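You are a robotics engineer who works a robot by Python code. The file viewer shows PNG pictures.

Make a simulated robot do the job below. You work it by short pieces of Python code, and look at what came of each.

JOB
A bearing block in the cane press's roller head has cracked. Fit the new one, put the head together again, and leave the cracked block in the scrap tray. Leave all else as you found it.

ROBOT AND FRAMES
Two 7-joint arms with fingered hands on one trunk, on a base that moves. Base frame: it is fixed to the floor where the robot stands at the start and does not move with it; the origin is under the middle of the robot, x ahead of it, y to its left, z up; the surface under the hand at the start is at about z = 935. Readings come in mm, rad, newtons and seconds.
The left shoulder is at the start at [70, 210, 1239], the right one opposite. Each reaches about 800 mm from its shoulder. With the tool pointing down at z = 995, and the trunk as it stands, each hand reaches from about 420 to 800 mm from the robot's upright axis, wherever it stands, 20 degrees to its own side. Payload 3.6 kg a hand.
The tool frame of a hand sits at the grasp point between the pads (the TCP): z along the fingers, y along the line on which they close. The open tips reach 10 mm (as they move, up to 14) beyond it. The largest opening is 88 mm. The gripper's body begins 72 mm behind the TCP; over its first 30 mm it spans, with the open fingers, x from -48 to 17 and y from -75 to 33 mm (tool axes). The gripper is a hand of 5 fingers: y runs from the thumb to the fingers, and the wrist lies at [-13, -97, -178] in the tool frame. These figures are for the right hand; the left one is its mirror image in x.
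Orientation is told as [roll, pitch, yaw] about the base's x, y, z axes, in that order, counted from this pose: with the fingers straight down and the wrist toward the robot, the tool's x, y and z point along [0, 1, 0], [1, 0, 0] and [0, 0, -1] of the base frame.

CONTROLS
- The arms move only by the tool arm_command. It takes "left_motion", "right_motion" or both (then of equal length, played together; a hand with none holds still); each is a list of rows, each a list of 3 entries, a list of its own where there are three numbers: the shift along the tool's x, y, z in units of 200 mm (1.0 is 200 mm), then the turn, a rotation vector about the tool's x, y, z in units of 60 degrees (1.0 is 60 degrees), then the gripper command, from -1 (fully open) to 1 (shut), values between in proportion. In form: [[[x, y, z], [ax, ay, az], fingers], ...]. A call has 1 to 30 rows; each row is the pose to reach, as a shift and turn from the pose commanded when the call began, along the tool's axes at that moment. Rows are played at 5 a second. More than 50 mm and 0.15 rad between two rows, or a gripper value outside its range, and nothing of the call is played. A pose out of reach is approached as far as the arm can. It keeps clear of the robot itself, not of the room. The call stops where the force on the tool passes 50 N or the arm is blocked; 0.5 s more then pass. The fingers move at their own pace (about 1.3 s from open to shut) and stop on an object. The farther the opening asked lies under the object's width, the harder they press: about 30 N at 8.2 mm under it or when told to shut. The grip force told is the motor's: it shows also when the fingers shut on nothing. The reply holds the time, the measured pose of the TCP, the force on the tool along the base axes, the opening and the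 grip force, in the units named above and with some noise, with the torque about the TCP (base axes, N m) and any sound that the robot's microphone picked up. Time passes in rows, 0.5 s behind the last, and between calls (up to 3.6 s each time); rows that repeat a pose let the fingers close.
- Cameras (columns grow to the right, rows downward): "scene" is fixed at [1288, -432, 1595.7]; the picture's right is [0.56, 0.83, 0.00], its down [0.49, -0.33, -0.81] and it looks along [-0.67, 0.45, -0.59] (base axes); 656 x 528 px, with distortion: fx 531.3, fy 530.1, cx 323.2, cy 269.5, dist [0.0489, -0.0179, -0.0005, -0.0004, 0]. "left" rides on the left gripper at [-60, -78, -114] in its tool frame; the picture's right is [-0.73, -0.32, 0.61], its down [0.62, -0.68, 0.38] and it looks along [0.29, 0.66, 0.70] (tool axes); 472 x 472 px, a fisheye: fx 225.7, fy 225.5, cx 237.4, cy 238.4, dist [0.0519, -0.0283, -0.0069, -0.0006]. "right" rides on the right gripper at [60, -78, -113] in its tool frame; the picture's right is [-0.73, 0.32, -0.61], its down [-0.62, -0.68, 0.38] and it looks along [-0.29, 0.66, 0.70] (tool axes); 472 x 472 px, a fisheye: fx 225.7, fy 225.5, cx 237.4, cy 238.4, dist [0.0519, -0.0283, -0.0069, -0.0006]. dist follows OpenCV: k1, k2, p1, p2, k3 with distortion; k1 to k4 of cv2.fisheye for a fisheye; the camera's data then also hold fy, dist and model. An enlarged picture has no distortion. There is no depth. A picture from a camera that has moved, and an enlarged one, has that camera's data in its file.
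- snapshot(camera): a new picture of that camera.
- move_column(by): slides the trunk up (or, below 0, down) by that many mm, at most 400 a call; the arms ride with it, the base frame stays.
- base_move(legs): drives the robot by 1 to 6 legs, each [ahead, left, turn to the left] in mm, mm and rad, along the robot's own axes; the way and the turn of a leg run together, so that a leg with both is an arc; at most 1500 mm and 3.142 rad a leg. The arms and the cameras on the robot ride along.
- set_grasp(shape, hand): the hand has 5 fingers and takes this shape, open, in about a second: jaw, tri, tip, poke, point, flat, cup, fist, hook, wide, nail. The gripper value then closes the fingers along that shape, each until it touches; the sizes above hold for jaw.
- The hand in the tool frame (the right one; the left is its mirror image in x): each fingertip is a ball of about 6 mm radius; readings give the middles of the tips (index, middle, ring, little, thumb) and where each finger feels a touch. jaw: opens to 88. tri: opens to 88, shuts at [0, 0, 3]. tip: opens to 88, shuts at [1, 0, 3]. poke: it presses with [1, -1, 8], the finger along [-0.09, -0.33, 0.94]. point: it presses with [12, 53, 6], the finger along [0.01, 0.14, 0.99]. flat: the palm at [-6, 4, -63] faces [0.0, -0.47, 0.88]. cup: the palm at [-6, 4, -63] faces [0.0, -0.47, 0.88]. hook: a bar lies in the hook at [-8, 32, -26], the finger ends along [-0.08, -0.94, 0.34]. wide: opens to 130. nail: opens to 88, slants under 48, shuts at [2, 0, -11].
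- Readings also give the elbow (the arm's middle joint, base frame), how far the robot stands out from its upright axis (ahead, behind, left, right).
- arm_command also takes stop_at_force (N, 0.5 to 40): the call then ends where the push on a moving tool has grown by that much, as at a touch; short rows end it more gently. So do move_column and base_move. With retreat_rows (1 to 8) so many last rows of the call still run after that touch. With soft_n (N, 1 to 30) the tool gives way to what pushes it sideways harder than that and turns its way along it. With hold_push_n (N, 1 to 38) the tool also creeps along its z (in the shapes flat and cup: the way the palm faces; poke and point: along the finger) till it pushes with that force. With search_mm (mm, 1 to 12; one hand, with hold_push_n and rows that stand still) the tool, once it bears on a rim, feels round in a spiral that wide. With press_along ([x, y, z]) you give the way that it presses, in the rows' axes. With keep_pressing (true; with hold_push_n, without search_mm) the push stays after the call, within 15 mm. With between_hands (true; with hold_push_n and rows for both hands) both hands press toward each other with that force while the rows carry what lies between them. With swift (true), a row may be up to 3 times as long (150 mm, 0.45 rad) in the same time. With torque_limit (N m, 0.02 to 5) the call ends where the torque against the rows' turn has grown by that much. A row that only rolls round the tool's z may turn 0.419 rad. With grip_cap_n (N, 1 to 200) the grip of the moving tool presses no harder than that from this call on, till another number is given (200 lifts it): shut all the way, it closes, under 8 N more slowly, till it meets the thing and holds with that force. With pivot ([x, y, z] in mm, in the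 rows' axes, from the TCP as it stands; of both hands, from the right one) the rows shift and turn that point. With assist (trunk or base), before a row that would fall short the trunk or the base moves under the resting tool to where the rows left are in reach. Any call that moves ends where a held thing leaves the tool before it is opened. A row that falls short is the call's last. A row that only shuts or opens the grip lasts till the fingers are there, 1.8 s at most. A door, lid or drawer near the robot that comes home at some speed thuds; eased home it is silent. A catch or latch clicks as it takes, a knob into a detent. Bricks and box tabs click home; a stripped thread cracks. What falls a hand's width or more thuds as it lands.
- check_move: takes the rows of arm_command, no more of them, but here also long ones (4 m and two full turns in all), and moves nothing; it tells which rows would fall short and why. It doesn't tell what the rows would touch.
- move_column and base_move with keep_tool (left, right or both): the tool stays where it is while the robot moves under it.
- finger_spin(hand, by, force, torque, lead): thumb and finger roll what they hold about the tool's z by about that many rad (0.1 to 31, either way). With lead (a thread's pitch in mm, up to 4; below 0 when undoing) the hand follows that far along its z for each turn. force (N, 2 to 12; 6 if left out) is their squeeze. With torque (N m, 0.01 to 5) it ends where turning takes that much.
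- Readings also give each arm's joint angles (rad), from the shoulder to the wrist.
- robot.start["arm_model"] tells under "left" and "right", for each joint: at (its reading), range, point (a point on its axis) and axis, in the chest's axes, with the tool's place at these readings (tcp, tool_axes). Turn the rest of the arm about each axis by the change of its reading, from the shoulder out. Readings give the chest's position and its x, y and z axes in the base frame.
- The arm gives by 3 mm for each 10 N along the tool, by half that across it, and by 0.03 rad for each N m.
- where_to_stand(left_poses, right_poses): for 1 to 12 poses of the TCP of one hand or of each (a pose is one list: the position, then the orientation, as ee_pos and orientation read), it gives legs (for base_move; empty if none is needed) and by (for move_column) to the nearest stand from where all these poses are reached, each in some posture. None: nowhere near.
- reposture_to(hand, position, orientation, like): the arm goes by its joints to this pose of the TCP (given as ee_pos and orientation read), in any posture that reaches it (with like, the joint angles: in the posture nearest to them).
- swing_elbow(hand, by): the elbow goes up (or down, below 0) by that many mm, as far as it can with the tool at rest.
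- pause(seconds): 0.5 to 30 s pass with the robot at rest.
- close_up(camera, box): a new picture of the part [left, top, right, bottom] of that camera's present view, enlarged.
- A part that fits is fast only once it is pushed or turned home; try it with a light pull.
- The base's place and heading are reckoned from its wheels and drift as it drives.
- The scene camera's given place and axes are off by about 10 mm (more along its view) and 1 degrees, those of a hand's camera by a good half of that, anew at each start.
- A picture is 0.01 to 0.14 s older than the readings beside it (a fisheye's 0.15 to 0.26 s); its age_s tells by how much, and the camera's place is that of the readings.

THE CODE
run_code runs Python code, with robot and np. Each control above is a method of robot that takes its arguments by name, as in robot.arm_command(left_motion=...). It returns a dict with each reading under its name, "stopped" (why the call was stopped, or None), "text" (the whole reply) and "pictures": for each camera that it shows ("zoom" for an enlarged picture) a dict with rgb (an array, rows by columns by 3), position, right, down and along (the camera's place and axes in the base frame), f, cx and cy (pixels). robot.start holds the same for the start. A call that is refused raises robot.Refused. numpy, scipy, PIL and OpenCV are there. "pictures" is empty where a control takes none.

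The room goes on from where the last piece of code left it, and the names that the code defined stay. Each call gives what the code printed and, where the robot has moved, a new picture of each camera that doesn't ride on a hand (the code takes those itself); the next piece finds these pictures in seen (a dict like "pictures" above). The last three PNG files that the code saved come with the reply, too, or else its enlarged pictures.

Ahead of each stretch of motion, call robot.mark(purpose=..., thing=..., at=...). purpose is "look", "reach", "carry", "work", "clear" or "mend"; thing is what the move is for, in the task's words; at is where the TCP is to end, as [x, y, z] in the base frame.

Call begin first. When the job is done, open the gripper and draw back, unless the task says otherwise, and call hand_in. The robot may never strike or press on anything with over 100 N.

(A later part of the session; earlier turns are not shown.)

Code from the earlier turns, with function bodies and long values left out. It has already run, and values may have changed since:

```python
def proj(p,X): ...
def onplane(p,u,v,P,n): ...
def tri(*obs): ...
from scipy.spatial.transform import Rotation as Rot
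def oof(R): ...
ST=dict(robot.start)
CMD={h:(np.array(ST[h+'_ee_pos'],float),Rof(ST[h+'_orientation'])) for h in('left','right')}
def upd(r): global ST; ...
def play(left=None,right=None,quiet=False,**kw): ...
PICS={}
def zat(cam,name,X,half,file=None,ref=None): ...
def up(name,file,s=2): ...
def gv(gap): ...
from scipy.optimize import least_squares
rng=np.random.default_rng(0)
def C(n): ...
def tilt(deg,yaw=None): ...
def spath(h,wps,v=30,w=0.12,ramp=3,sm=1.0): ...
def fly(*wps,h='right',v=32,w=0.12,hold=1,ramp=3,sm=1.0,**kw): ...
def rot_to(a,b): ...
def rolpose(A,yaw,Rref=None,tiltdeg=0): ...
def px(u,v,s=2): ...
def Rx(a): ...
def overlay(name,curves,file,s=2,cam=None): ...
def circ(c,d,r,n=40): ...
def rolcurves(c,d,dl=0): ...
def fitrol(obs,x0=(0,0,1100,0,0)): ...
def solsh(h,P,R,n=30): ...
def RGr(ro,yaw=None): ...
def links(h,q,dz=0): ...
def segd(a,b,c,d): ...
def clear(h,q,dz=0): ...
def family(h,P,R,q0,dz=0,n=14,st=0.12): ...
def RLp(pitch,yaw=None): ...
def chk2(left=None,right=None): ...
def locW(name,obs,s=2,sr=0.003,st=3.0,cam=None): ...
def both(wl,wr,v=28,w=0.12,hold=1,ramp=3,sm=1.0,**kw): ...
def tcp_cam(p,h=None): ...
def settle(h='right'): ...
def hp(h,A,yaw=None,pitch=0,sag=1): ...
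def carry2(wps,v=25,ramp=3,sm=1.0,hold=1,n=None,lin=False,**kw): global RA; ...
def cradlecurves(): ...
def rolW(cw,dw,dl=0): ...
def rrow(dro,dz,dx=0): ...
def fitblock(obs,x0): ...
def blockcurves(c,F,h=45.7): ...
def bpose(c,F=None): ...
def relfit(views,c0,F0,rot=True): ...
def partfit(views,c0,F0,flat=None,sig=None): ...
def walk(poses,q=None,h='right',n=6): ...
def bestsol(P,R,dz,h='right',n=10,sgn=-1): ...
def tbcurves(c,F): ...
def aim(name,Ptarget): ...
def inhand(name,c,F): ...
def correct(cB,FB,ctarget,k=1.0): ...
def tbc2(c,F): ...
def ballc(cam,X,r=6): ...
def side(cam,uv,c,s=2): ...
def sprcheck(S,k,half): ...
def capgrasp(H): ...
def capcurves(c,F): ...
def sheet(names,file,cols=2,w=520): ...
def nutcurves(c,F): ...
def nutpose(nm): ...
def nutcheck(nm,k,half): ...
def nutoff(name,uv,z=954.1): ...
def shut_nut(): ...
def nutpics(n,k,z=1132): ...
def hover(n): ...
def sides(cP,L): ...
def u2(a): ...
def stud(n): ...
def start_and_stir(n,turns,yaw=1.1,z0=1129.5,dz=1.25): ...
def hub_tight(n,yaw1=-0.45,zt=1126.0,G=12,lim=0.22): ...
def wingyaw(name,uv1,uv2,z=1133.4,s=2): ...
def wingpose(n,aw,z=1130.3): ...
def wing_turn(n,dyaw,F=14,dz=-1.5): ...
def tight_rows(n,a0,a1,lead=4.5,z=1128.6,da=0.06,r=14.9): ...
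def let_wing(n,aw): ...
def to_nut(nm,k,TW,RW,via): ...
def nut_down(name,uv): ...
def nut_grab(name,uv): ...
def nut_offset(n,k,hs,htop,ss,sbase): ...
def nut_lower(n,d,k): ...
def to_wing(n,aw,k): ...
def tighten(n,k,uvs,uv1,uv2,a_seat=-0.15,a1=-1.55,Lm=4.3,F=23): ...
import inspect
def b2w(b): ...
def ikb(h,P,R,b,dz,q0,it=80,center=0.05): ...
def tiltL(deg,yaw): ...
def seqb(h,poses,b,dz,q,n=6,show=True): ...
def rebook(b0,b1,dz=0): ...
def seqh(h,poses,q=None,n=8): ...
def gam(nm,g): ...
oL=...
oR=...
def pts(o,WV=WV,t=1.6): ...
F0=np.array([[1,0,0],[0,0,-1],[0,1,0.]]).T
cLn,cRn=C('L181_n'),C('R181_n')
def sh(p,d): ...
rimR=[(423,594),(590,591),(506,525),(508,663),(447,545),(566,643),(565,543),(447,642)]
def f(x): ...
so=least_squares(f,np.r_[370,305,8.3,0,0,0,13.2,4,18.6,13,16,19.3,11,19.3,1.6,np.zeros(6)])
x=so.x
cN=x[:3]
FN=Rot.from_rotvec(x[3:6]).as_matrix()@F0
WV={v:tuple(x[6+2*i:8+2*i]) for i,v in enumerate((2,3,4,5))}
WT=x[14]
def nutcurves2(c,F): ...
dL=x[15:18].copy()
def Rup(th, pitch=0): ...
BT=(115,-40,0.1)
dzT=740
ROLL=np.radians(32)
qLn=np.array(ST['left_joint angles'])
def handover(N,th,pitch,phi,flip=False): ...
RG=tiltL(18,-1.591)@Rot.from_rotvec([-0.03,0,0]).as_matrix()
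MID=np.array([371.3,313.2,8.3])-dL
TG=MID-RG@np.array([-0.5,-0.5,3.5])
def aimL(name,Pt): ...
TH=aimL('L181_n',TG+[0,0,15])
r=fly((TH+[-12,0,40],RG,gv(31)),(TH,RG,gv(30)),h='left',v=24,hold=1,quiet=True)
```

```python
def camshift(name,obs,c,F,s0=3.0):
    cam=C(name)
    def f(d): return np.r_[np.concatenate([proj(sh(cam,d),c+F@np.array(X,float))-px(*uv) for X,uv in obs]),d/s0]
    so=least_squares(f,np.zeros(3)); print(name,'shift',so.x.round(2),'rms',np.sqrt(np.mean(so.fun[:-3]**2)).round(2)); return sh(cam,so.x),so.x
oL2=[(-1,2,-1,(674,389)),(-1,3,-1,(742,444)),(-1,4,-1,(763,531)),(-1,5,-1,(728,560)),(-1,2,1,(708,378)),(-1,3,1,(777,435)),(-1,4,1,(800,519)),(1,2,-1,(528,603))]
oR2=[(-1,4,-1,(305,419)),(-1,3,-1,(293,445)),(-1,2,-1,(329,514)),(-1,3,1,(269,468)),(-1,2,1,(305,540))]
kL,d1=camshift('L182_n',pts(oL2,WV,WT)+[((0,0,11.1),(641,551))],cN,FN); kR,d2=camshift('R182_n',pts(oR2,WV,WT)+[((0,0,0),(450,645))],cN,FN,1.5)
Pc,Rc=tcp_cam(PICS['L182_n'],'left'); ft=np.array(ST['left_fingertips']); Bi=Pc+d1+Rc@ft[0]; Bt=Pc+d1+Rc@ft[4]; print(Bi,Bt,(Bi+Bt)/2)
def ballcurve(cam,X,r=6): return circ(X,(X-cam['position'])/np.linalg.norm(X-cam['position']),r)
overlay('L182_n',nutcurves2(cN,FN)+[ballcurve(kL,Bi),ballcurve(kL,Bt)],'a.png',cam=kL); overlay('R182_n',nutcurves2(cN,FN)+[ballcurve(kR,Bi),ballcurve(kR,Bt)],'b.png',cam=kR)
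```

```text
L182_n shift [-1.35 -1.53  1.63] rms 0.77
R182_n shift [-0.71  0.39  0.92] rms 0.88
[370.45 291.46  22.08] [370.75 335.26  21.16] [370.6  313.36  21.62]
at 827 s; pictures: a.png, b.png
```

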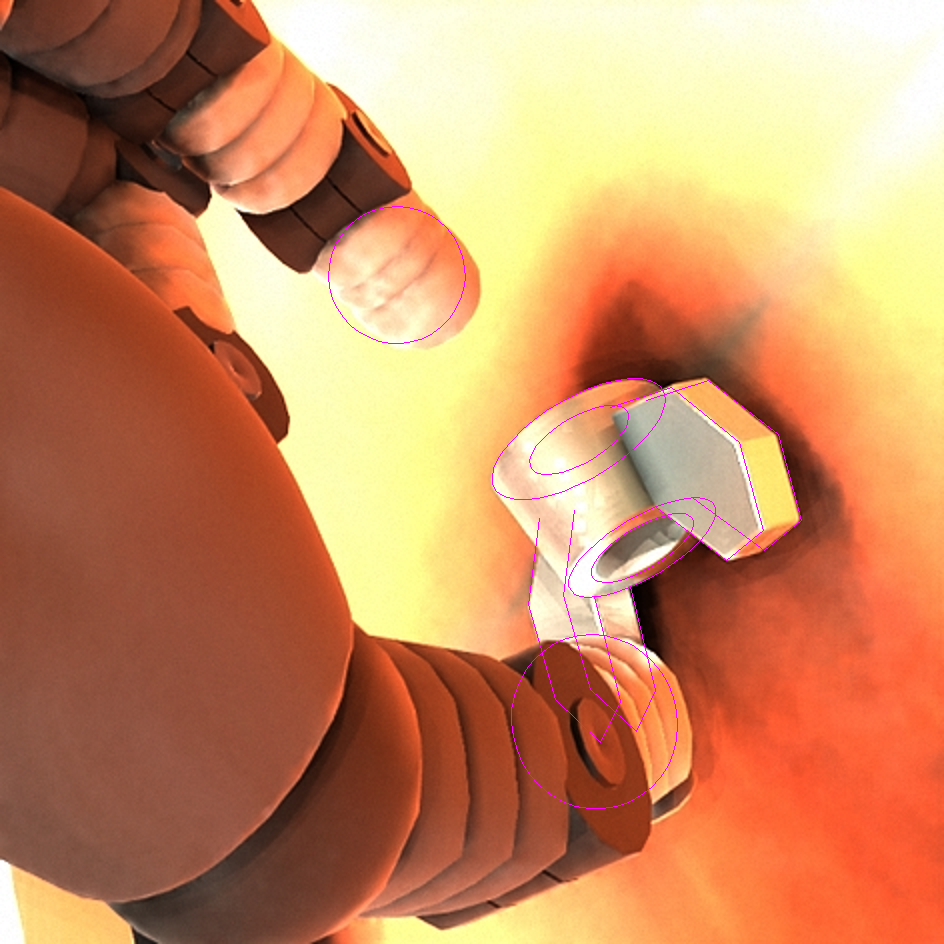

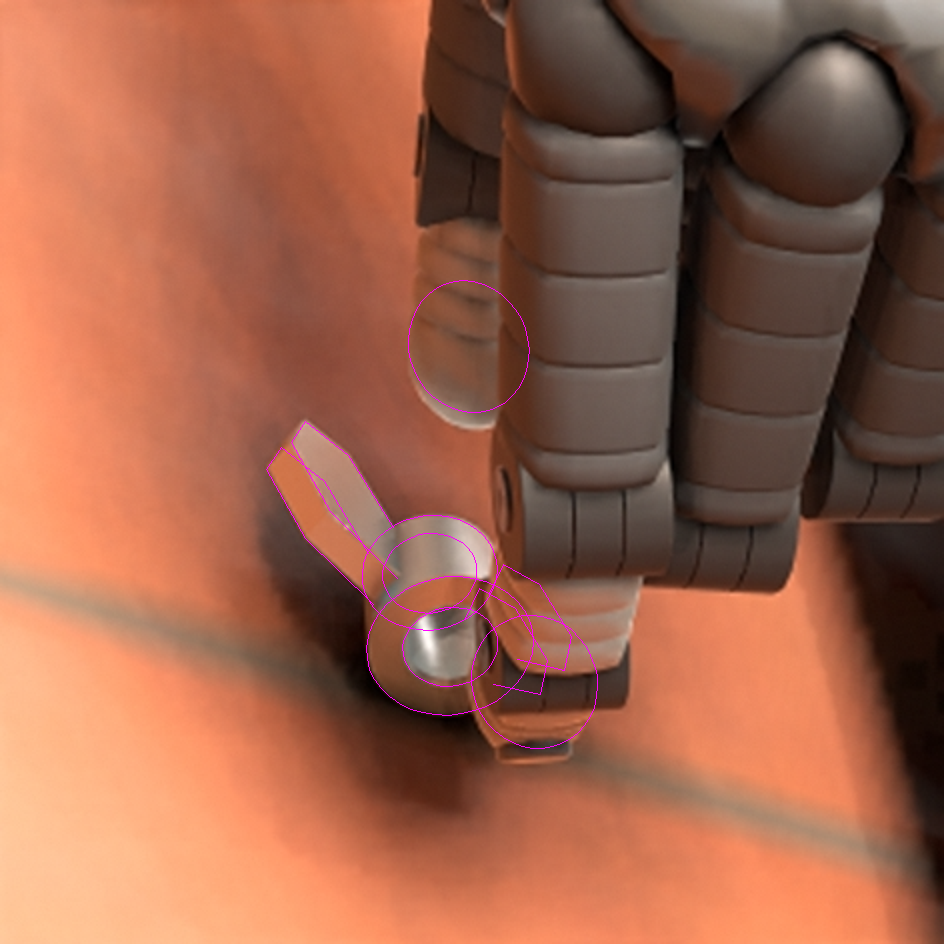

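```python
P0,R0c=CMD['left']; Pn=P0+[0.7,0,-11.8]
r=play(left=[(P0+(Pn-P0)*f_,R0c,gv(g_)) for f_,g_ in((0.35,30),(0.7,26),(0.9,22),(1,22),(1,22))],stop_at_force=3,grip_cap_n=5,quiet=True); print(r['stopped'],r['left_ee_pos'],r['left_force'],r['left_fingertips'],r['left_finger_gap'],r.get('left_touch'),CMD['left'][0],Pn)
zat('right','R183_n',MID+[0,0,4],22); zat('left','L183_n',MID,52); gam('L183_n',1.3); up('R183_n','a.png'); up('L183_n','b.png'); print(tcp_cam(PICS['L183_n'],'left')[0])
```

```text
None [373.2, 315.2, 11.8] [-0.4, -0.5, 0.2] [[-0.4, 17.0, 3.5], [7.1, -3.7, -40.3], [21.5, -5.4, -46.1], [30.0, -6.6, -51.8], [0.1, -17.2, 2.1]] 22.0 None [371.25 313.73  13.9 ] [371.25 313.73  13.9 ]
[372.27 315.    11.04]
at 829 s; pictures: scene, a.png, b.png
```

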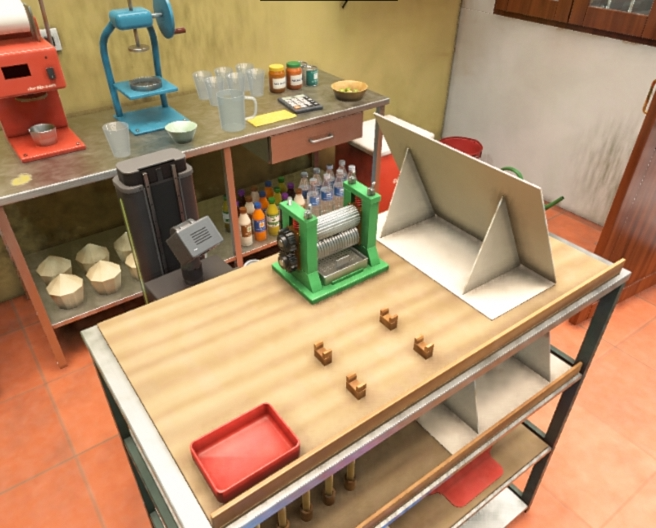

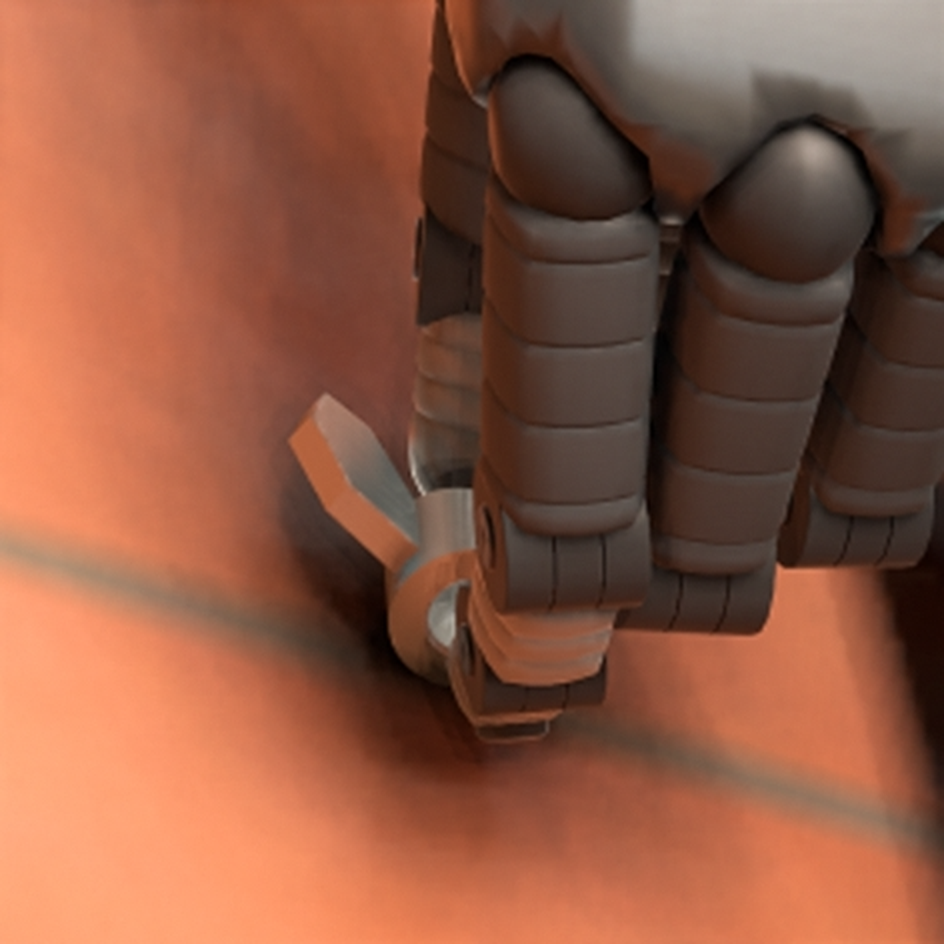

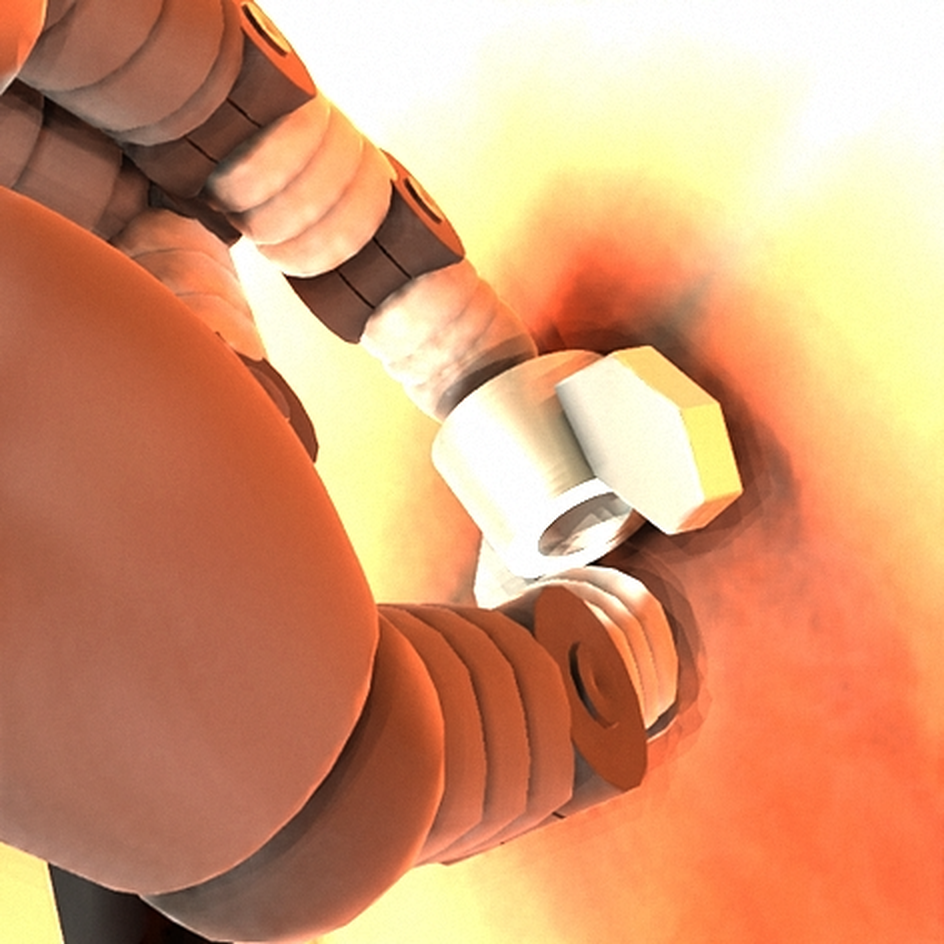

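```python
oL3=[(-1,2,-1,(612,353)),(-1,3,-1,(681,411)),(-1,4,-1,(703,502)),(-1,5,-1,(670,536)),(-1,2,1,(651,345)),(-1,3,1,(721,403)),(-1,4,1,(743,492))]
oR3=[(-1,4,-1,(326,393)),(-1,3,-1,(314,417)),(-1,2,-1,(349,483)),(-1,3,1,(289,441)),(-1,2,1,(325,509))]
kL,d1=camshift('L183_n',pts(oL3,WV,WT)+[((0,0,11.1),(584,527))],cN,FN); kR,d2=camshift('R183_n',pts(oR3,WV,WT),cN,FN,1.0)
Pc,Rc=tcp_cam(PICS['L183_n'],'left'); ft=np.array(ST['left_fingertips']); off=np.array([-0.1,0,-1.3]); Bi=Pc+d1+Rc@ft[0]+off; Bt=Pc+d1+Rc@ft[4]+off; print(Bi,Bt,(Bi+Bt)/2); print(FN.T@(Bi-cN),FN.T@(Bt-cN))
overlay('L183_n',nutcurves2(cN,FN)+[ballc(kL,Bi),ballc(kL,Bt)],'a.png',cam=kL); overlay('R183_n',nutcurves2(cN,FN)+[ballc(kR,Bi),ballc(kR,Bt)],'b.png',cam=kR)
```

```text
L183_n shift [ 0.57 -1.01  1.54] rms 0.7
R183_n shift [-0.54  0.53  0.64] rms 0.75
[372.95 296.89   8.3 ] [373.98 331.1    8.84] [373.46 314.     8.57]
[  2.23   1.05 -10.63] [ 1.4  -4.26 23.18]
at 829 s; pictures: a.png, b.png
```

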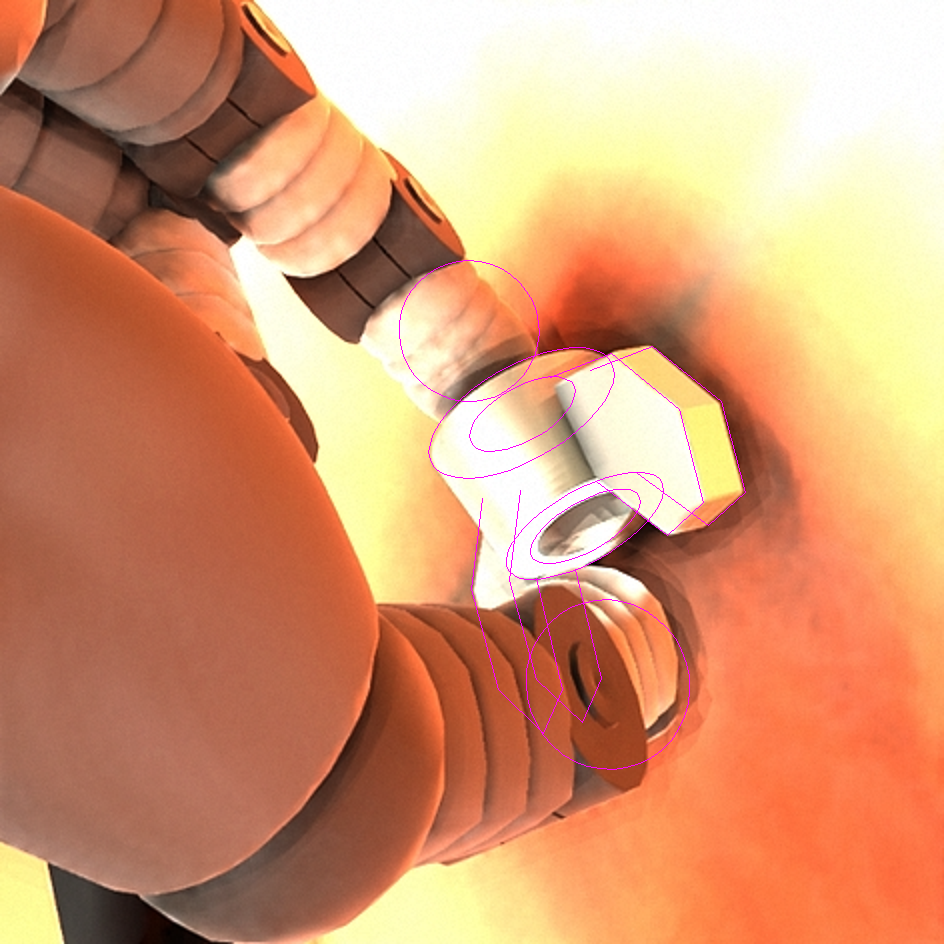

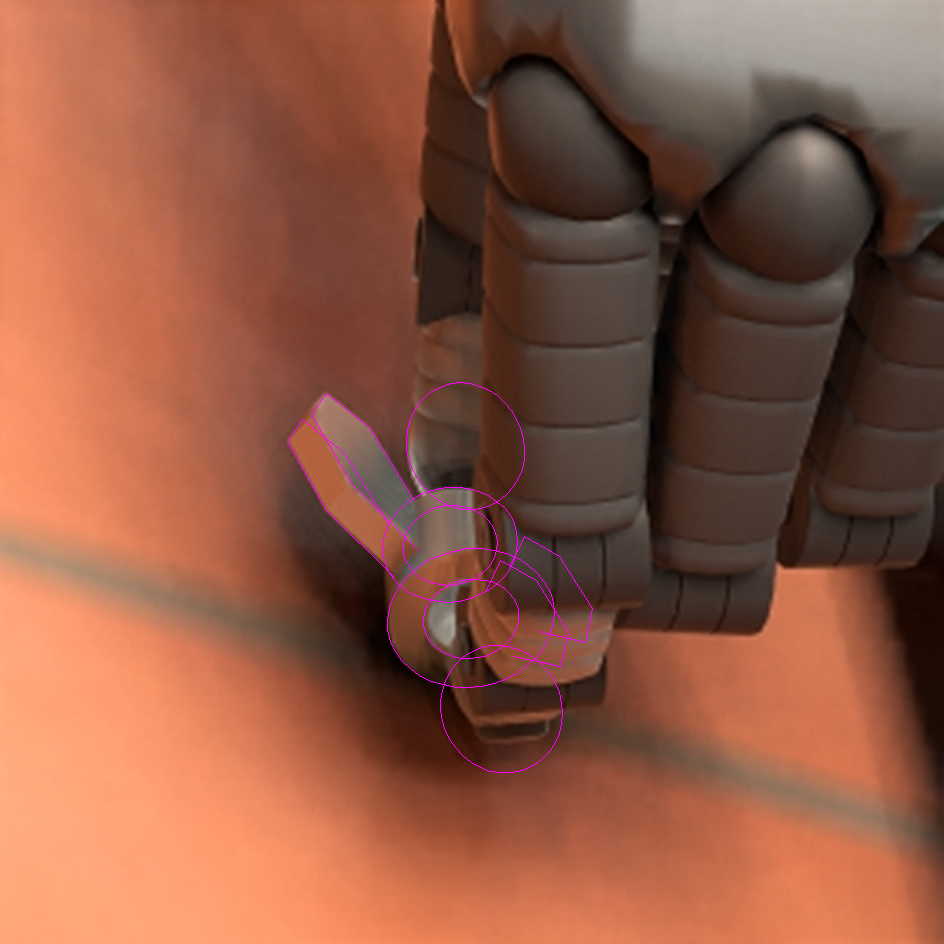

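```python
Bi,e1=tri((kL,*px(470,357)),(kR,*px(512,677))); Bt,e2=tri((kL,*px(594,652)),(kR,*px(468,466))); print(Bi,e1,Bt,e2,(Bi+Bt)/2); print(FN.T@(Bi-cN),FN.T@(Bt-cN))
r=robot.snapshot(camera='left'); print(r.keys(), r['text'][:600])
```

```text
[373.4 300.    9.6] [0.4, 0.4] [373.9 328.4   8.9] [0.0, 0.0] [373.65 314.2    9.25]
[ 2.21 -0.72 -7.72] [ 1.44 -3.94 20.49]
dict_keys(['stopped', 'text', 'taken', 'pictures']) taken
at 829 s; pictures: none, as the robot has not moved
```

```python
P0,R0c=CMD['left']; Pn=P0+[-2.0,-0.8,-0.9]
r=play(left=[(Pn,R0c,gv(22)),(Pn,R0c,gv(22)),(Pn,R0c,gv(17)),(Pn,R0c,1),(Pn,R0c,1),(Pn,R0c,1),(Pn,R0c,1)],grip_cap_n=5,quiet=True); print(r['stopped'],r['left_ee_pos'],r['left_force'],r['left_fingertips'],r['left_finger_gap'],r['left_gripper_force'],r.get('left_touch'))
zat('right','R184_n',MID+[0,0,4],22); zat('left','L184_n',MID,52); gam('L184_n',1.3); up('R184_n','a.png'); up('L184_n','b.png'); print(tcp_cam(PICS['L184_n'],'left')[0])
```

```text
None [371.3, 315.2, 11.5] [0.1, 0.3, -0.2] [[-1.7, 7.8, 1.9], [7.0, -2.1, -48.1], [20.4, -5.5, -52.1], [30.5, -6.3, -57.6], [-0.5, -8.9, 1.0]] 12.3 4.9 [[-0.3, 5.9, 0.2], None, None, None, [0.7, -4.6, -0.5]]
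[370.66 314.69  10.95]
at 832 s; pictures: scene, a.png, b.png
```

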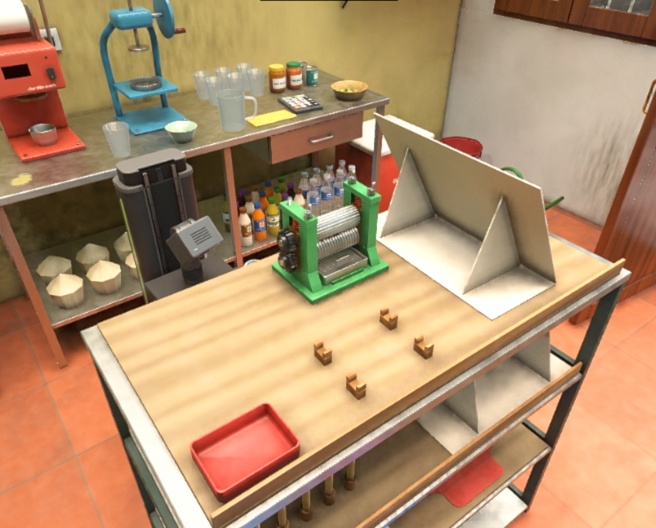

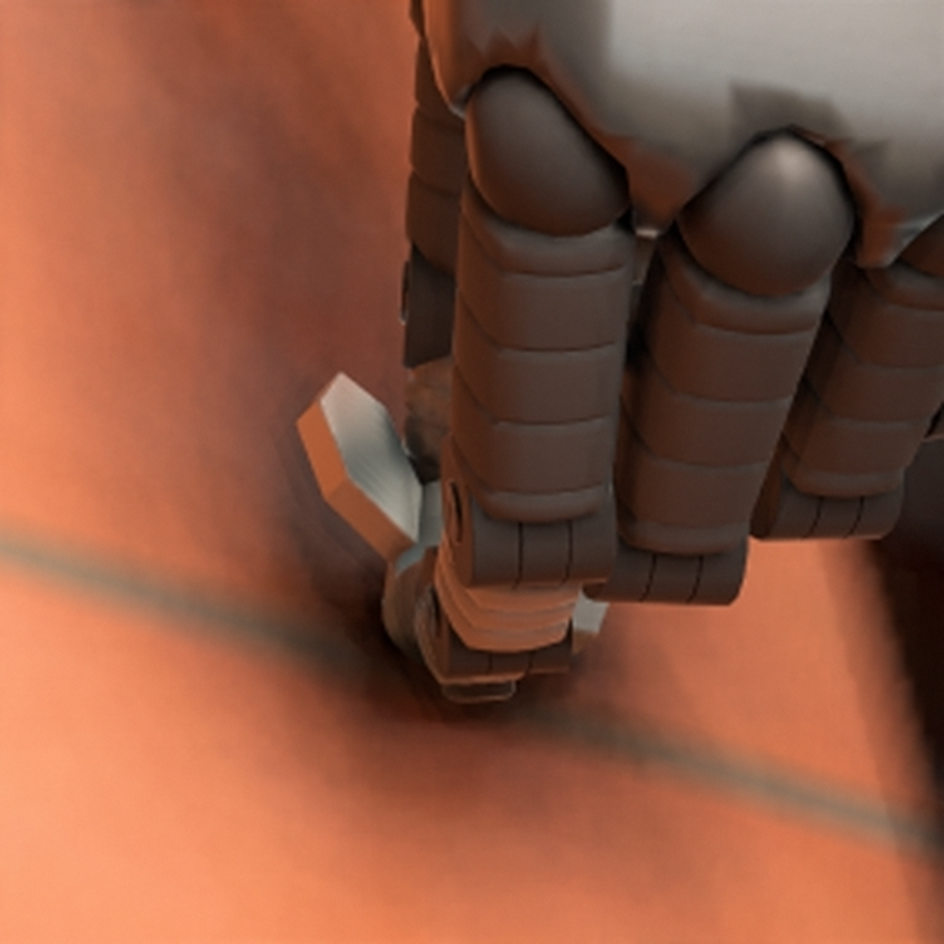

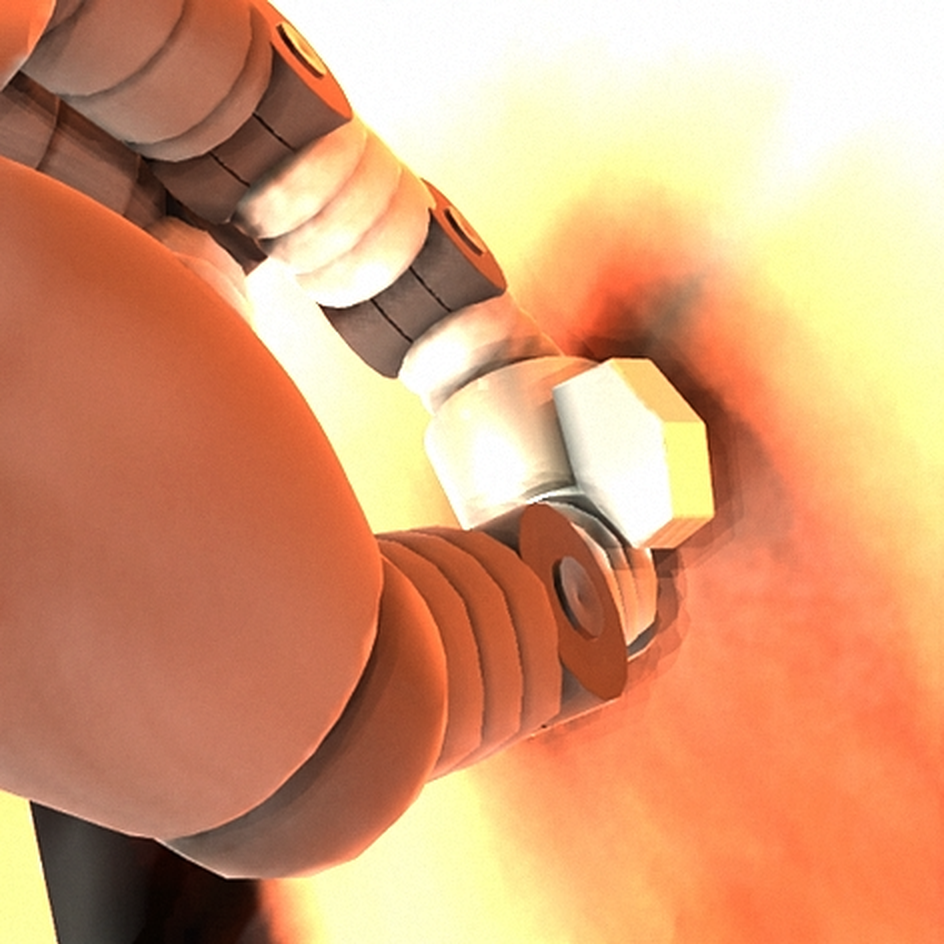

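```python
P0,R0c=CMD['left']
robot.mark(purpose='mend',thing='fallen wing nut',at=(P0+[-50,0,70]).tolist())
r=fly((P0+[-2,0,15],R0c),(P0+[-50,0,70],R0c),h='left',v=16,hold=1,quiet=True); print(r['left_ee_pos'],r['left_force'],r['left_fingertips'],r['left_finger_gap'],r['left_gripper_force'],r.get('left_touch'))
zat('right','R185_n',CMD['left'][0],24); zat('left','L185_n',CMD['left'][0],52); gam('L185_n',1.3); up('R185_n','a.png'); up('L185_n','b.png')
```

```text
[321.2, 313.4, 82.3] [0.5, 0.5, -0.3] [[-1.7, 7.8, 1.9], [7.0, -2.1, -48.1], [21.3, -3.8, -54.3], [30.5, -5.2, -57.4], [-1.7, -9.7, 0.8]] 12.4 5.0 [[-1.3, 6.1, 0.1], None, None, None, [-0.7, -4.9, -1.1]]
at 834 s; pictures: scene, a.png, b.png
```

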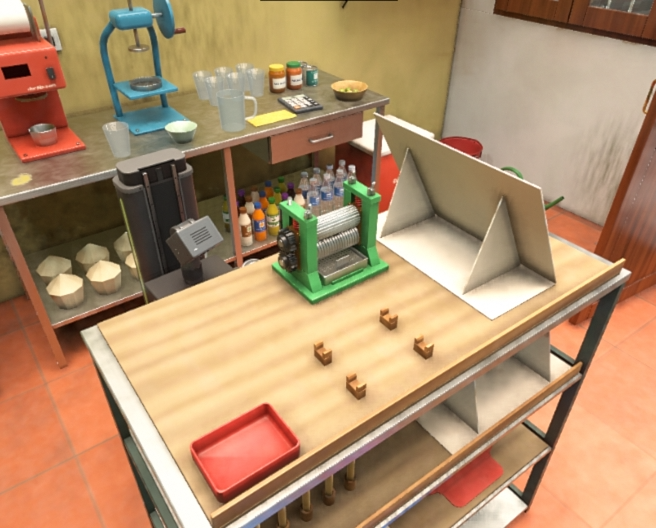

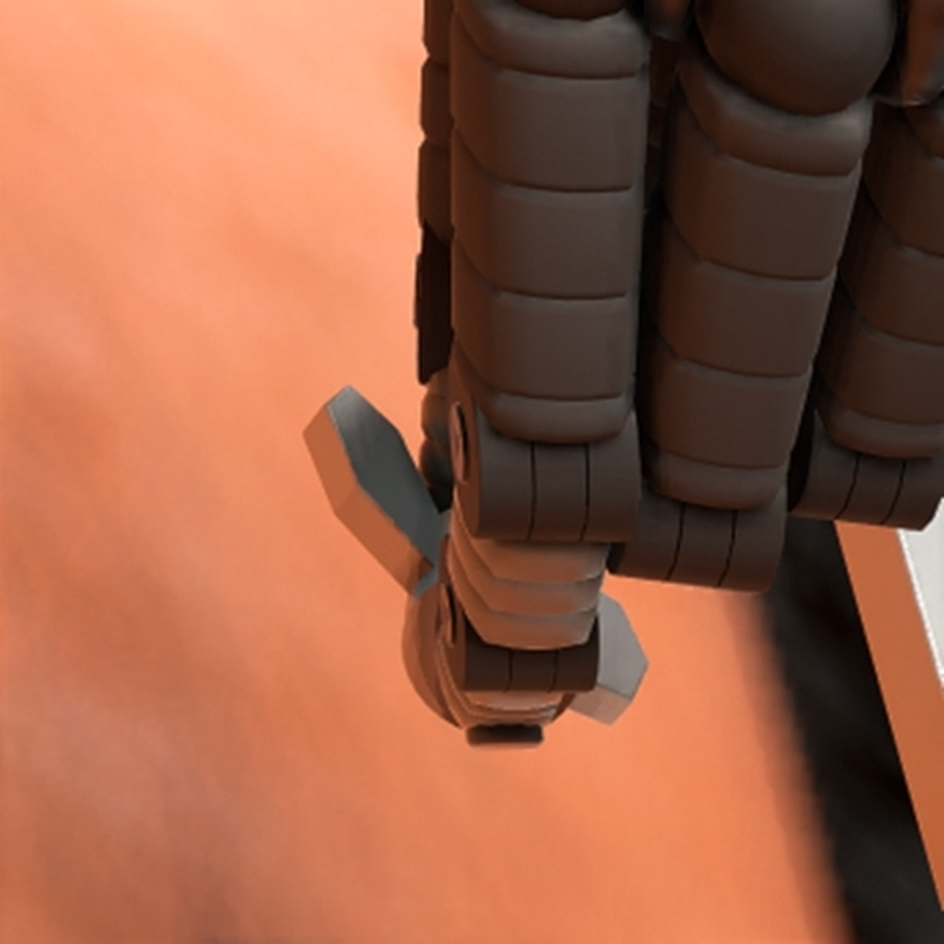

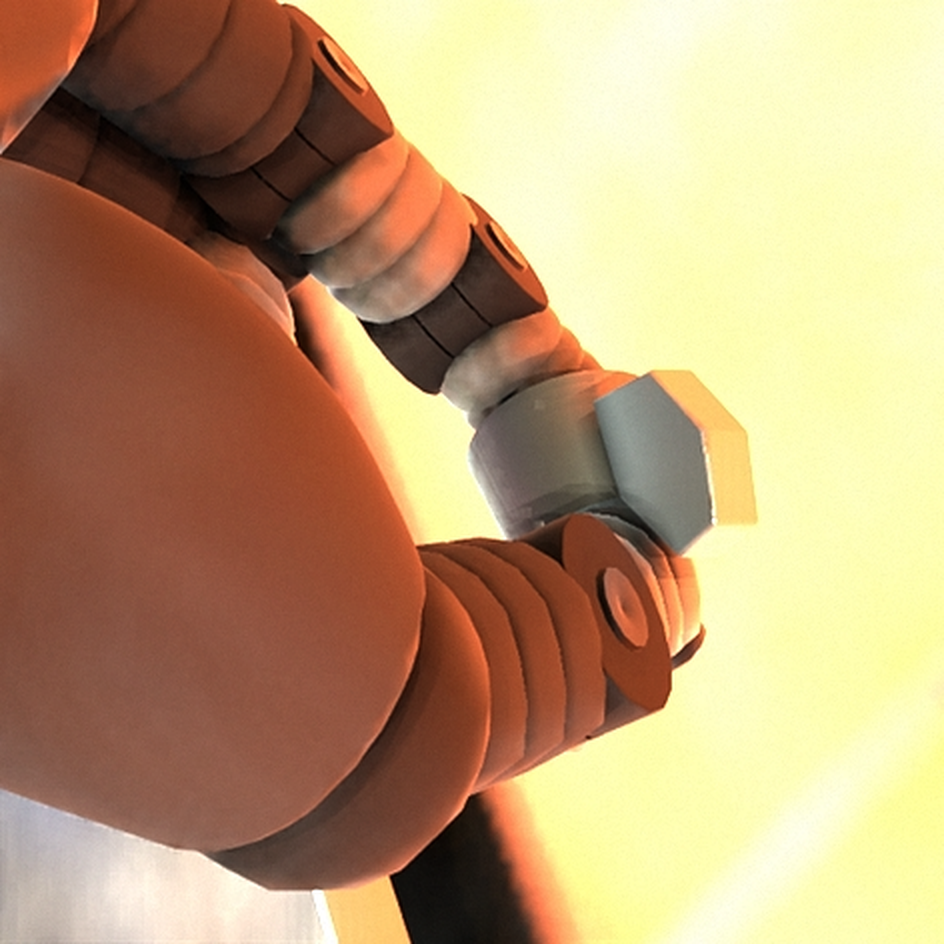

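```python
oL5=[(-1,2,-1,(650,371)),(-1,3,-1,(704,432)),(-1,4,-1,(715,526)),(-1,5,-1,(680,556)),(-1,2,1,(692,370)),(-1,3,1,(747,430)),(-1,4,1,(758,522))]
oR5=[(-1,4,-1,(349,386)),(-1,3,-1,(331,405)),(-1,2,-1,(359,482)),(-1,3,1,(303,433)),(-1,2,1,(335,512)),(1,3,-1,(649,664)),(1,2,-1,(633,697)),(1,2,1,(611,725))]
c5,F5=partfit([(C('L185_n'),2,pts(oL5,WV,WT)),(C('R185_n'),2,pts(oR5,WV,WT))],CMD['left'][0]+[0,-6,-3],FN,sig=[0.2,1.5])
Pc,Rc=tcp_cam(PICS['L185_n'],'left'); NIL=(Rc.T@(c5-Pc),Rc.T@F5); print(NIL[0].round(1),NIL[1].round(3))
robot.mark(purpose='mend',thing='fallen wing nut and cracked block',at=(CMD['left'][0]+[0,0,740]).tolist())
for by in(400,340):
    r=upd(robot.move_column(by=by)); print(r['stopped'],r['chest position'],r['left_ee_pos'],r['right_ee_pos'],r['left_finger_gap'],r['right_finger_gap'],r['right_force'],r.get('left_touch'))
    assert not r['stopped']
    for h in CMD: CMD[h]=(CMD[h][0]+[0,0,by],CMD[h][1])
for h in CMD: settle(h)
print(CMD['left'][0],CMD['right'][0],r['left_joint angles'],r['right_joint angles'])
zat('left','L186_n',CMD['left'][0],52); gam('L186_n',1.3); up('L186_n','a.png',1)
```

```text
c [321.1 306.7  76.9] yaw -0.065 F [[0.98, -0.17, 0.06], [-0.06, 0.01, 1.0], [-0.17, -0.98, -0.0]] rms 0.82 shifts [array([0., 0., 0.]), array([-1.1, -0.5, -1.2])]
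[-0.5  6.6  4.9] [[ 0.88 -0.47  0.04]
 [ 0.03 -0.03 -1.  ]
 [ 0.47  0.88 -0.01]]
None [-108.2, -14.1, 890.8] [321.8, 313.6, 481.5] [298.6, 67.6, 527.4] 12.4 26.6 [-0.3, 0.5, -3.4] [[-0.9, 6.4, 0.6], None, None, None, [0.0, -4.5, -0.4]]
None [-105.3, -13.0, 1230.5] [320.9, 313.7, 821.1] [298.7, 65.2, 868.5] 11.2 26.5 [0.0, -0.2, -3.2] [[-1.1, 6.6, 0.0], None, None, None, [0.3, -4.5, -1.4]]
[320.66 313.41 821.99] [297.64  65.65 868.6 ] [1.141, 1.15, -1.78, 1.564, 2.306, -0.651, -1.981] [1.367, 0.408, -1.979, 1.977, 0.529, -0.874, 1.216]
at 843 s; pictures: scene, a.png
```

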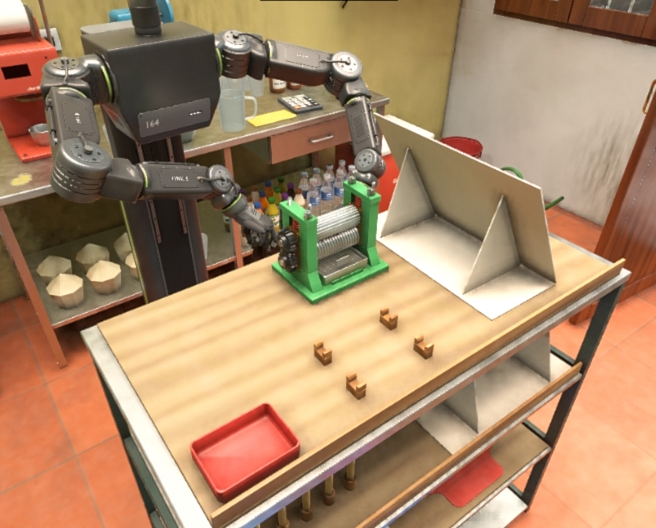

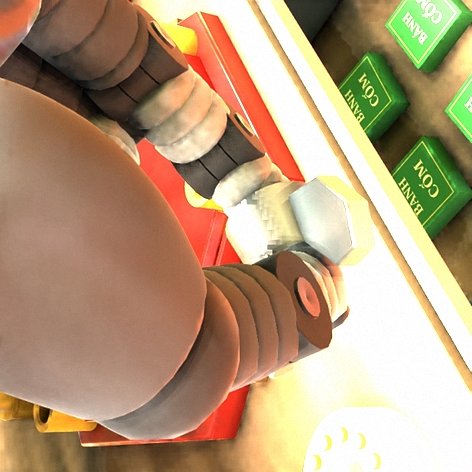

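```python
BT=np.array([110,-40,0.1]); B0=np.array(ST['robot x, y, heading']); print(B0)
WG=np.array([13.5,0,12.5])
def grabpose(c,F,phi=np.radians(18),back=0):
    a=F[:,2]; w=F[:,0]; n=F[:,1]; zR=-(np.cos(phi)*a+np.sin(phi)*w); RR=np.c_[np.cross(n,zR),n,zR]
    return c+F@WG-RR@np.array([0.7,-0.3,2.5+back]),RR
def spheres(h,P,R,L):
    m=np.array([-1,1,1]) if h=='left' else np.ones(3)
    T=[((0,12,3),7),((0,-12,3),7),((2,22,-15),9),((0,-24,-15),9),((5,30,-38),10),((0,-34,-38),12),((-9,26,-35),10),((-23,22,-42),10),((-36,18,-50),10),((-5,-35,-65),22),((-5,8,-68),20),((-30,5,-72),20),((-15,-35,-100),36),((-13,-65,-135),42),((63.5,-86,-121),28)]
    S=[(P+R@(np.array(x)*m),r_) for x,r_ in T]
    for a_,b_ in((L[5],L[3]),(L[3],L[1])): S+=[(a_+(b_-a_)*f_,50) for f_ in np.linspace(0,1,6)]
    return S
def gapS(A,B,skip=0): return min((np.linalg.norm(a-b)-ra-rb,i,j) for i,(a,ra) in enumerate(A) for j,(b,rb) in enumerate(B) if i>=skip or j>=skip)
def gapBox(A,lo,hi): return min(np.linalg.norm(np.maximum(0,np.maximum(np.array(lo)-a,a-np.array(hi))))-ra for a,ra in A)
PRESS=((515,-32,943),(612,200,1135)); TABLE=((420,-360,0),(950,640,944)); STAND=((440,230,943),(900,600,1210))
for NH,th,pitch in [((600,-200,1005),-0.6,-0.3),((620,-190,1005),-0.5,-0.35),((630,-190,1005),-0.7,-0.4),((640,-170,1005),-0.6,-0.4)]:
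    RLH=Rup(th,pitch); PLH=np.array(NH,float); c=PLH+RLH@NIL[0]; F=RLH@NIL[1]; PRH,RRH=grabpose(c,F)
    ql,e,mg,LL=ikb('left',PLH,RLH,BT,0,np.array([1.7,0,-1.8,1.6,1.2,-1.0,-2.0])); qr,e2,mg2,LR=ikb('right',PRH,RRH,BT,0,np.array([1.4,0.5,-1.6,1.6,1.2,-1.0,0.6]))
    A=spheres('left',PLH,RLH,LL); B=spheres('right',PRH,RRH,LR)
    print(NH,th,pitch,ql.round(2),round(e,1),round(mg,2),qr.round(2),round(e2,1),round(mg2,2),oof(RRH).round(2)); print('   gap',np.round(gapS(A,B),1),np.round(gapS(A,B,4),1),'press',round(gapBox(A,*PRESS)),round(gapBox(B,*PRESS)),'table',round(gapBox(A,*TABLE)),LL[3].round(),LL[5].round(),LR[3].round(),LR[5].round())
```

```text
[-108.9  -15.7    0.1]
(600, -200, 1005) -0.6 -0.3 [ 1.59 -0.09 -1.84  1.65  0.94 -1.05 -1.85] 0.0 0.31 [ 1.22  1.3  -1.35  2.11  1.25 -0.94  1.28] 0.0 0.41 [ 0.49  0.24 -0.1 ]
   gap [5.5 1.  1. ] [23.4  5.   3. ] press 13 156 table 34 [ 467.  152. 1227.] [ 476. -131. 1150.] [ 334. -517. 1199.] [ 537. -307. 1178.]
(620, -190, 1005) -0.5 -0.35 [ 1.61 -0.11 -1.84  1.56  1.04 -1.07 -1.85] 0.0 0.29 [ 1.26  1.2  -1.37  1.95  1.42 -0.95  1.07] 0.0 0.47 [0.51 0.28 0.01]
   gap [5.5 1.  1. ] [23.4  5.   3. ] press 11 155 table 36 [ 466.  144. 1234.] [ 497. -137. 1157.] [ 358. -503. 1195.] [ 575. -307. 1178.]
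(630, -190, 1005) -0.7 -0.4 [ 1.6  -0.06 -1.81  1.51  1.18 -0.98 -2.19] 0.0 0.34 [ 1.26  1.2  -1.38  1.98  1.31 -0.96  1.34] 0.0 0.45 [ 0.54  0.33 -0.18]
   gap [5.5 1.  1. ] [23.4  5.   3. ] press 2 152 table 38 [ 468.  161. 1231.] [ 526. -118. 1164.] [ 358. -503. 1195.] [ 569. -301. 1177.]
(640, -170, 1005) -0.6 -0.4 [ 1.61 -0.03 -1.82  1.53  1.15 -1.01 -2.1 ] 0.0 0.37 [ 1.3   1.12 -1.4   1.89  1.38 -0.96  1.22] 0.0 0.45 [ 0.54  0.33 -0.08]
   gap [5.5 1.  1. ] [23.4  5.   3. ] press -2 136 table 38 [ 468.  168. 1234.] [ 529. -109. 1164.] [ 379. -489. 1192.] [ 591. -287. 1177.]
at 843 s; pictures: none, as the robot has not moved
```

```python
DS=np.r_[B0[:2]-BT[:2],0]; RLH=Rup(-0.6,-0.3); RT=tilt(-4,0.3)
PLW=np.array([570,-205,1060.])+DS; PRT=np.array([850,-256,1040.])+DS
Rm=lambda A,B,f: A@Rot.from_rotvec(Rot.from_matrix(A.T@B).as_rotvec()*f).as_matrix()
RL0=CMD['left'][1]; RR0=CMD['right'][1]
wl=[((305,260,990),Rm(RL0,RLH,0.25)),((335,40,1065),Rm(RL0,RLH,0.65)),(PLW,RLH)]
wr=[((315,-90,1000),Rm(RR0,RT,0.4)),((420,-200,1050),Rm(RR0,RT,0.75)),(PRT,RT)]
def simboth(wl,wr,v=30,b=None,show=3):
    L=spath('left',wl,v,0.12); R=spath('right',wr,v,0.12); n=max(len(L),len(R)); print(len(L),len(R),chk2(L,R)); L+=L[-1:]*(n-len(L)); R+=R[-1:]*(n-len(R))
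    ql=np.array(ST['left_joint angles']); qr=np.array(ST['right_joint angles']); b=B0 if b is None else b
    for i,(l,r_) in enumerate(zip(L,R)):
        ql,e,mg,LL=ikb('left',l[0],l[1],b,0,ql,it=20,center=0.0); qr,e2,mg2,LR=ikb('right',r_[0],r_[1],b,0,qr,it=20,center=0.0)
        A=spheres('left',l[0],l[1],LL); B=spheres('right',r_[0],r_[1],LR)+[(r_[0]+r_[1]@[0,0,10],34)]*HELD
        if i%show==0 or i==n-1: print(i,l[0].round(),r_[0].round(),'mg',round(mg,2),round(mg2,2),'e',round(e+e2,1),'gap',np.round(gapS(A,B)),'tab',round(gapBox(A,*TABLE)),round(gapBox(B,*TABLE)),'press',round(gapBox(A,*PRESS)),round(gapBox(B,*PRESS)),'stand',round(gapBox(A,*STAND)),ql[4:].round(1))
    print(ql.round(2),LL[3].round(),qr.round(2),LR[3].round())
HELD=1; simboth(wl,wr,show=2)
```

```text
25 23 every row is in reach
0 [320. 313. 825.] [298.  64. 870.] mg 0.56 0.53 e 0.0 gap [176.   4.  27.] tab 72 73 press 199 169 stand 101 [ 2.3 -0.7 -2. ]
2 [317. 300. 864.] [301.  32. 897.] mg 0.72 0.42 e 0.0 gap [196.   4.  27.] tab 81 70 press 193 165 stand 103 [ 2.1 -0.7 -1.9]
4 [312. 283. 918.] [306. -12. 934.] mg 0.59 0.29 e 0.0 gap [223.   8.   4.] tab 97 75 press 198 160 stand 115 [ 1.9 -0.7 -1.8]
6 [307. 265. 972.] [311. -56. 971.] mg 0.44 0.19 e 0.0 gap [248.   8.   4.] tab 104 76 press 207 161 stand 120 [ 1.8 -0.8 -1.7]
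8 [ 310.  223. 1003.] [ 325.  -99. 1003.] mg 0.32 0.16 e 0.0 gap [251.   8.  27.] tab 112 73 press 193 164 stand 116 [ 1.7 -0.9 -1.6]
10 [ 317.  169. 1021.] [ 362. -139. 1022.] mg 0.26 0.26 e 0.0 gap [242.   8.  27.] tab 117 56 press 182 147 stand 119 [ 1.5 -0.9 -1.5]
12 [ 325.  115. 1039.] [ 400. -178. 1040.] mg 0.24 0.39 e 0.0 gap [225.  11.  14.] tab 125 55 press 174 148 stand 142 [ 1.4 -0.9 -1.4]
14 [ 332.   61. 1058.] [ 446. -204. 1049.] mg 0.27 0.58 e 0.0 gap [203.   8.  14.] tab 132 61 press 167 150 stand 147 [ 1.3 -1.  -1.4]
16 [ 338.    5. 1064.] [ 503. -213. 1046.] mg 0.33 0.61 e 0.0 gap [188.   8.  14.] tab 132 58 press 162 146 stand 163 [ 1.2 -1.  -1.4]
18 [ 342.  -52. 1063.] [ 560. -221. 1043.] mg 0.34 0.65 e 0.0 gap [172.   1.  14.] tab 128 55 press 159 150 stand 167 [ 1.2 -1.1 -1.5]
20 [ 346. -110. 1062.] [ 615. -229. 1041.] mg 0.33 0.62 e 0.0 gap [171.  15.  24.] tab 123 53 press 173 146 stand 162 [ 1.1 -1.1 -1.6]
22 [ 350. -164. 1060.] [ 631. -232. 1040.] mg 0.34 0.6 e 0.0 gap [115.  15.  23.] tab 119 52 press 183 147 stand 166 [ 1.1 -1.1 -1.7]
24 [ 351. -181. 1060.] [ 631. -232. 1040.] mg 0.29 0.6 e 0.0 gap [102.  15.  23.] tab 118 52 press 184 147 stand 171 [ 1.1 -1.1 -1.8]
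[ 1.79 -0.11 -1.82  1.76  1.09 -1.07 -1.75] [ 242.  169. 1288.] [ 1.65  0.62 -1.82  0.85  1.82 -0.81  0.  ] [ 261. -346. 1244.]
at 843 s; pictures: scene
```

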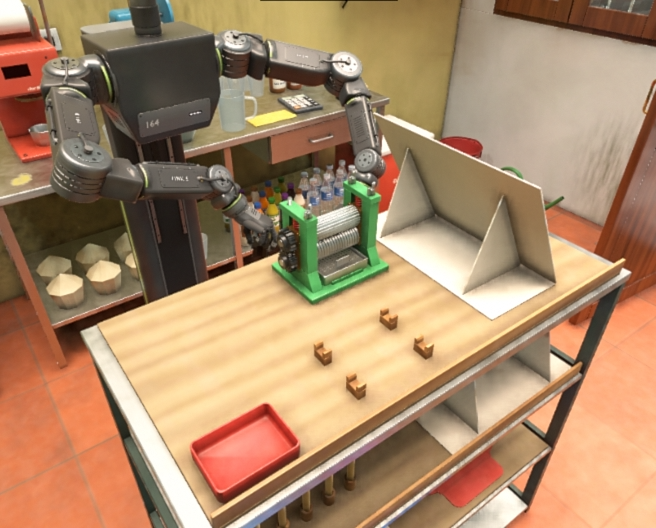

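```python
print(ST['left_gripper_force'],ST['right_gripper_force'])
robot.mark(purpose='carry',thing='cracked block and wing nut',at=PRT.tolist())
r=both(wl,wr,v=30,quiet=True)
for h in CMD: print(h,r['stopped'],r[h+'_ee_pos'],r[h+'_orientation'],r[h+'_joint angles'],r[h+'_elbow'],r[h+'_force'],r[h+'_finger_gap'],r[h+'_gripper_force'],r.get(h+'_touch'))
print(r['chest position'])
for h in CMD:
    L=links(h,np.array(r[h+'_joint angles']))-DS; S=spheres(h,CMD[h][0]-DS,CMD[h][1],L); print(h,'after drive: press',round(gapBox(S,*PRESS)),'stand',round(gapBox(S,*STAND)),'table',round(gapBox(S,*TABLE)),L[3].round(),L[5].round())
zat('scene','S_187',CMD['left'][0],40,'a.png')
```

```text
5.0 20.3
left None [350.8, -180.3, 1059.2] [0.002, 1.271, 2.543] [1.667, -0.08, -1.747, 1.782, 1.004, -1.168, -1.796] [243.6, 177.4, 1261.6] [-0.2, 0.1, 0.8] 7.9 3.0 [[-0.8, 6.3, 1.7], None, None, None, [-0.1, -3.9, 0.3]]
right None [633.0, -232.2, 1041.6] [0.072, 0.007, 0.304] [1.627, 0.623, -1.778, 0.864, 1.778, -0.824, 0.017] [258.1, -349.1, 1245.9] [0.0, -0.2, -4.2] 26.0 19.9 [[6.9, 16.8, -1.6], [-8.0, 14.3, 2.5], None, None, [-1.2, -18.5, -2.3]]
[-104.8, -17.1, 1238.3]
left after drive: press 54 stand 46 table 89 [ 467.  150. 1262.] [ 444. -136. 1206.]
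right after drive: press 215 stand 431 table 86 [ 480. -375. 1246.] [ 764. -310. 1220.]
at 850 s; pictures: scene, a.png
```

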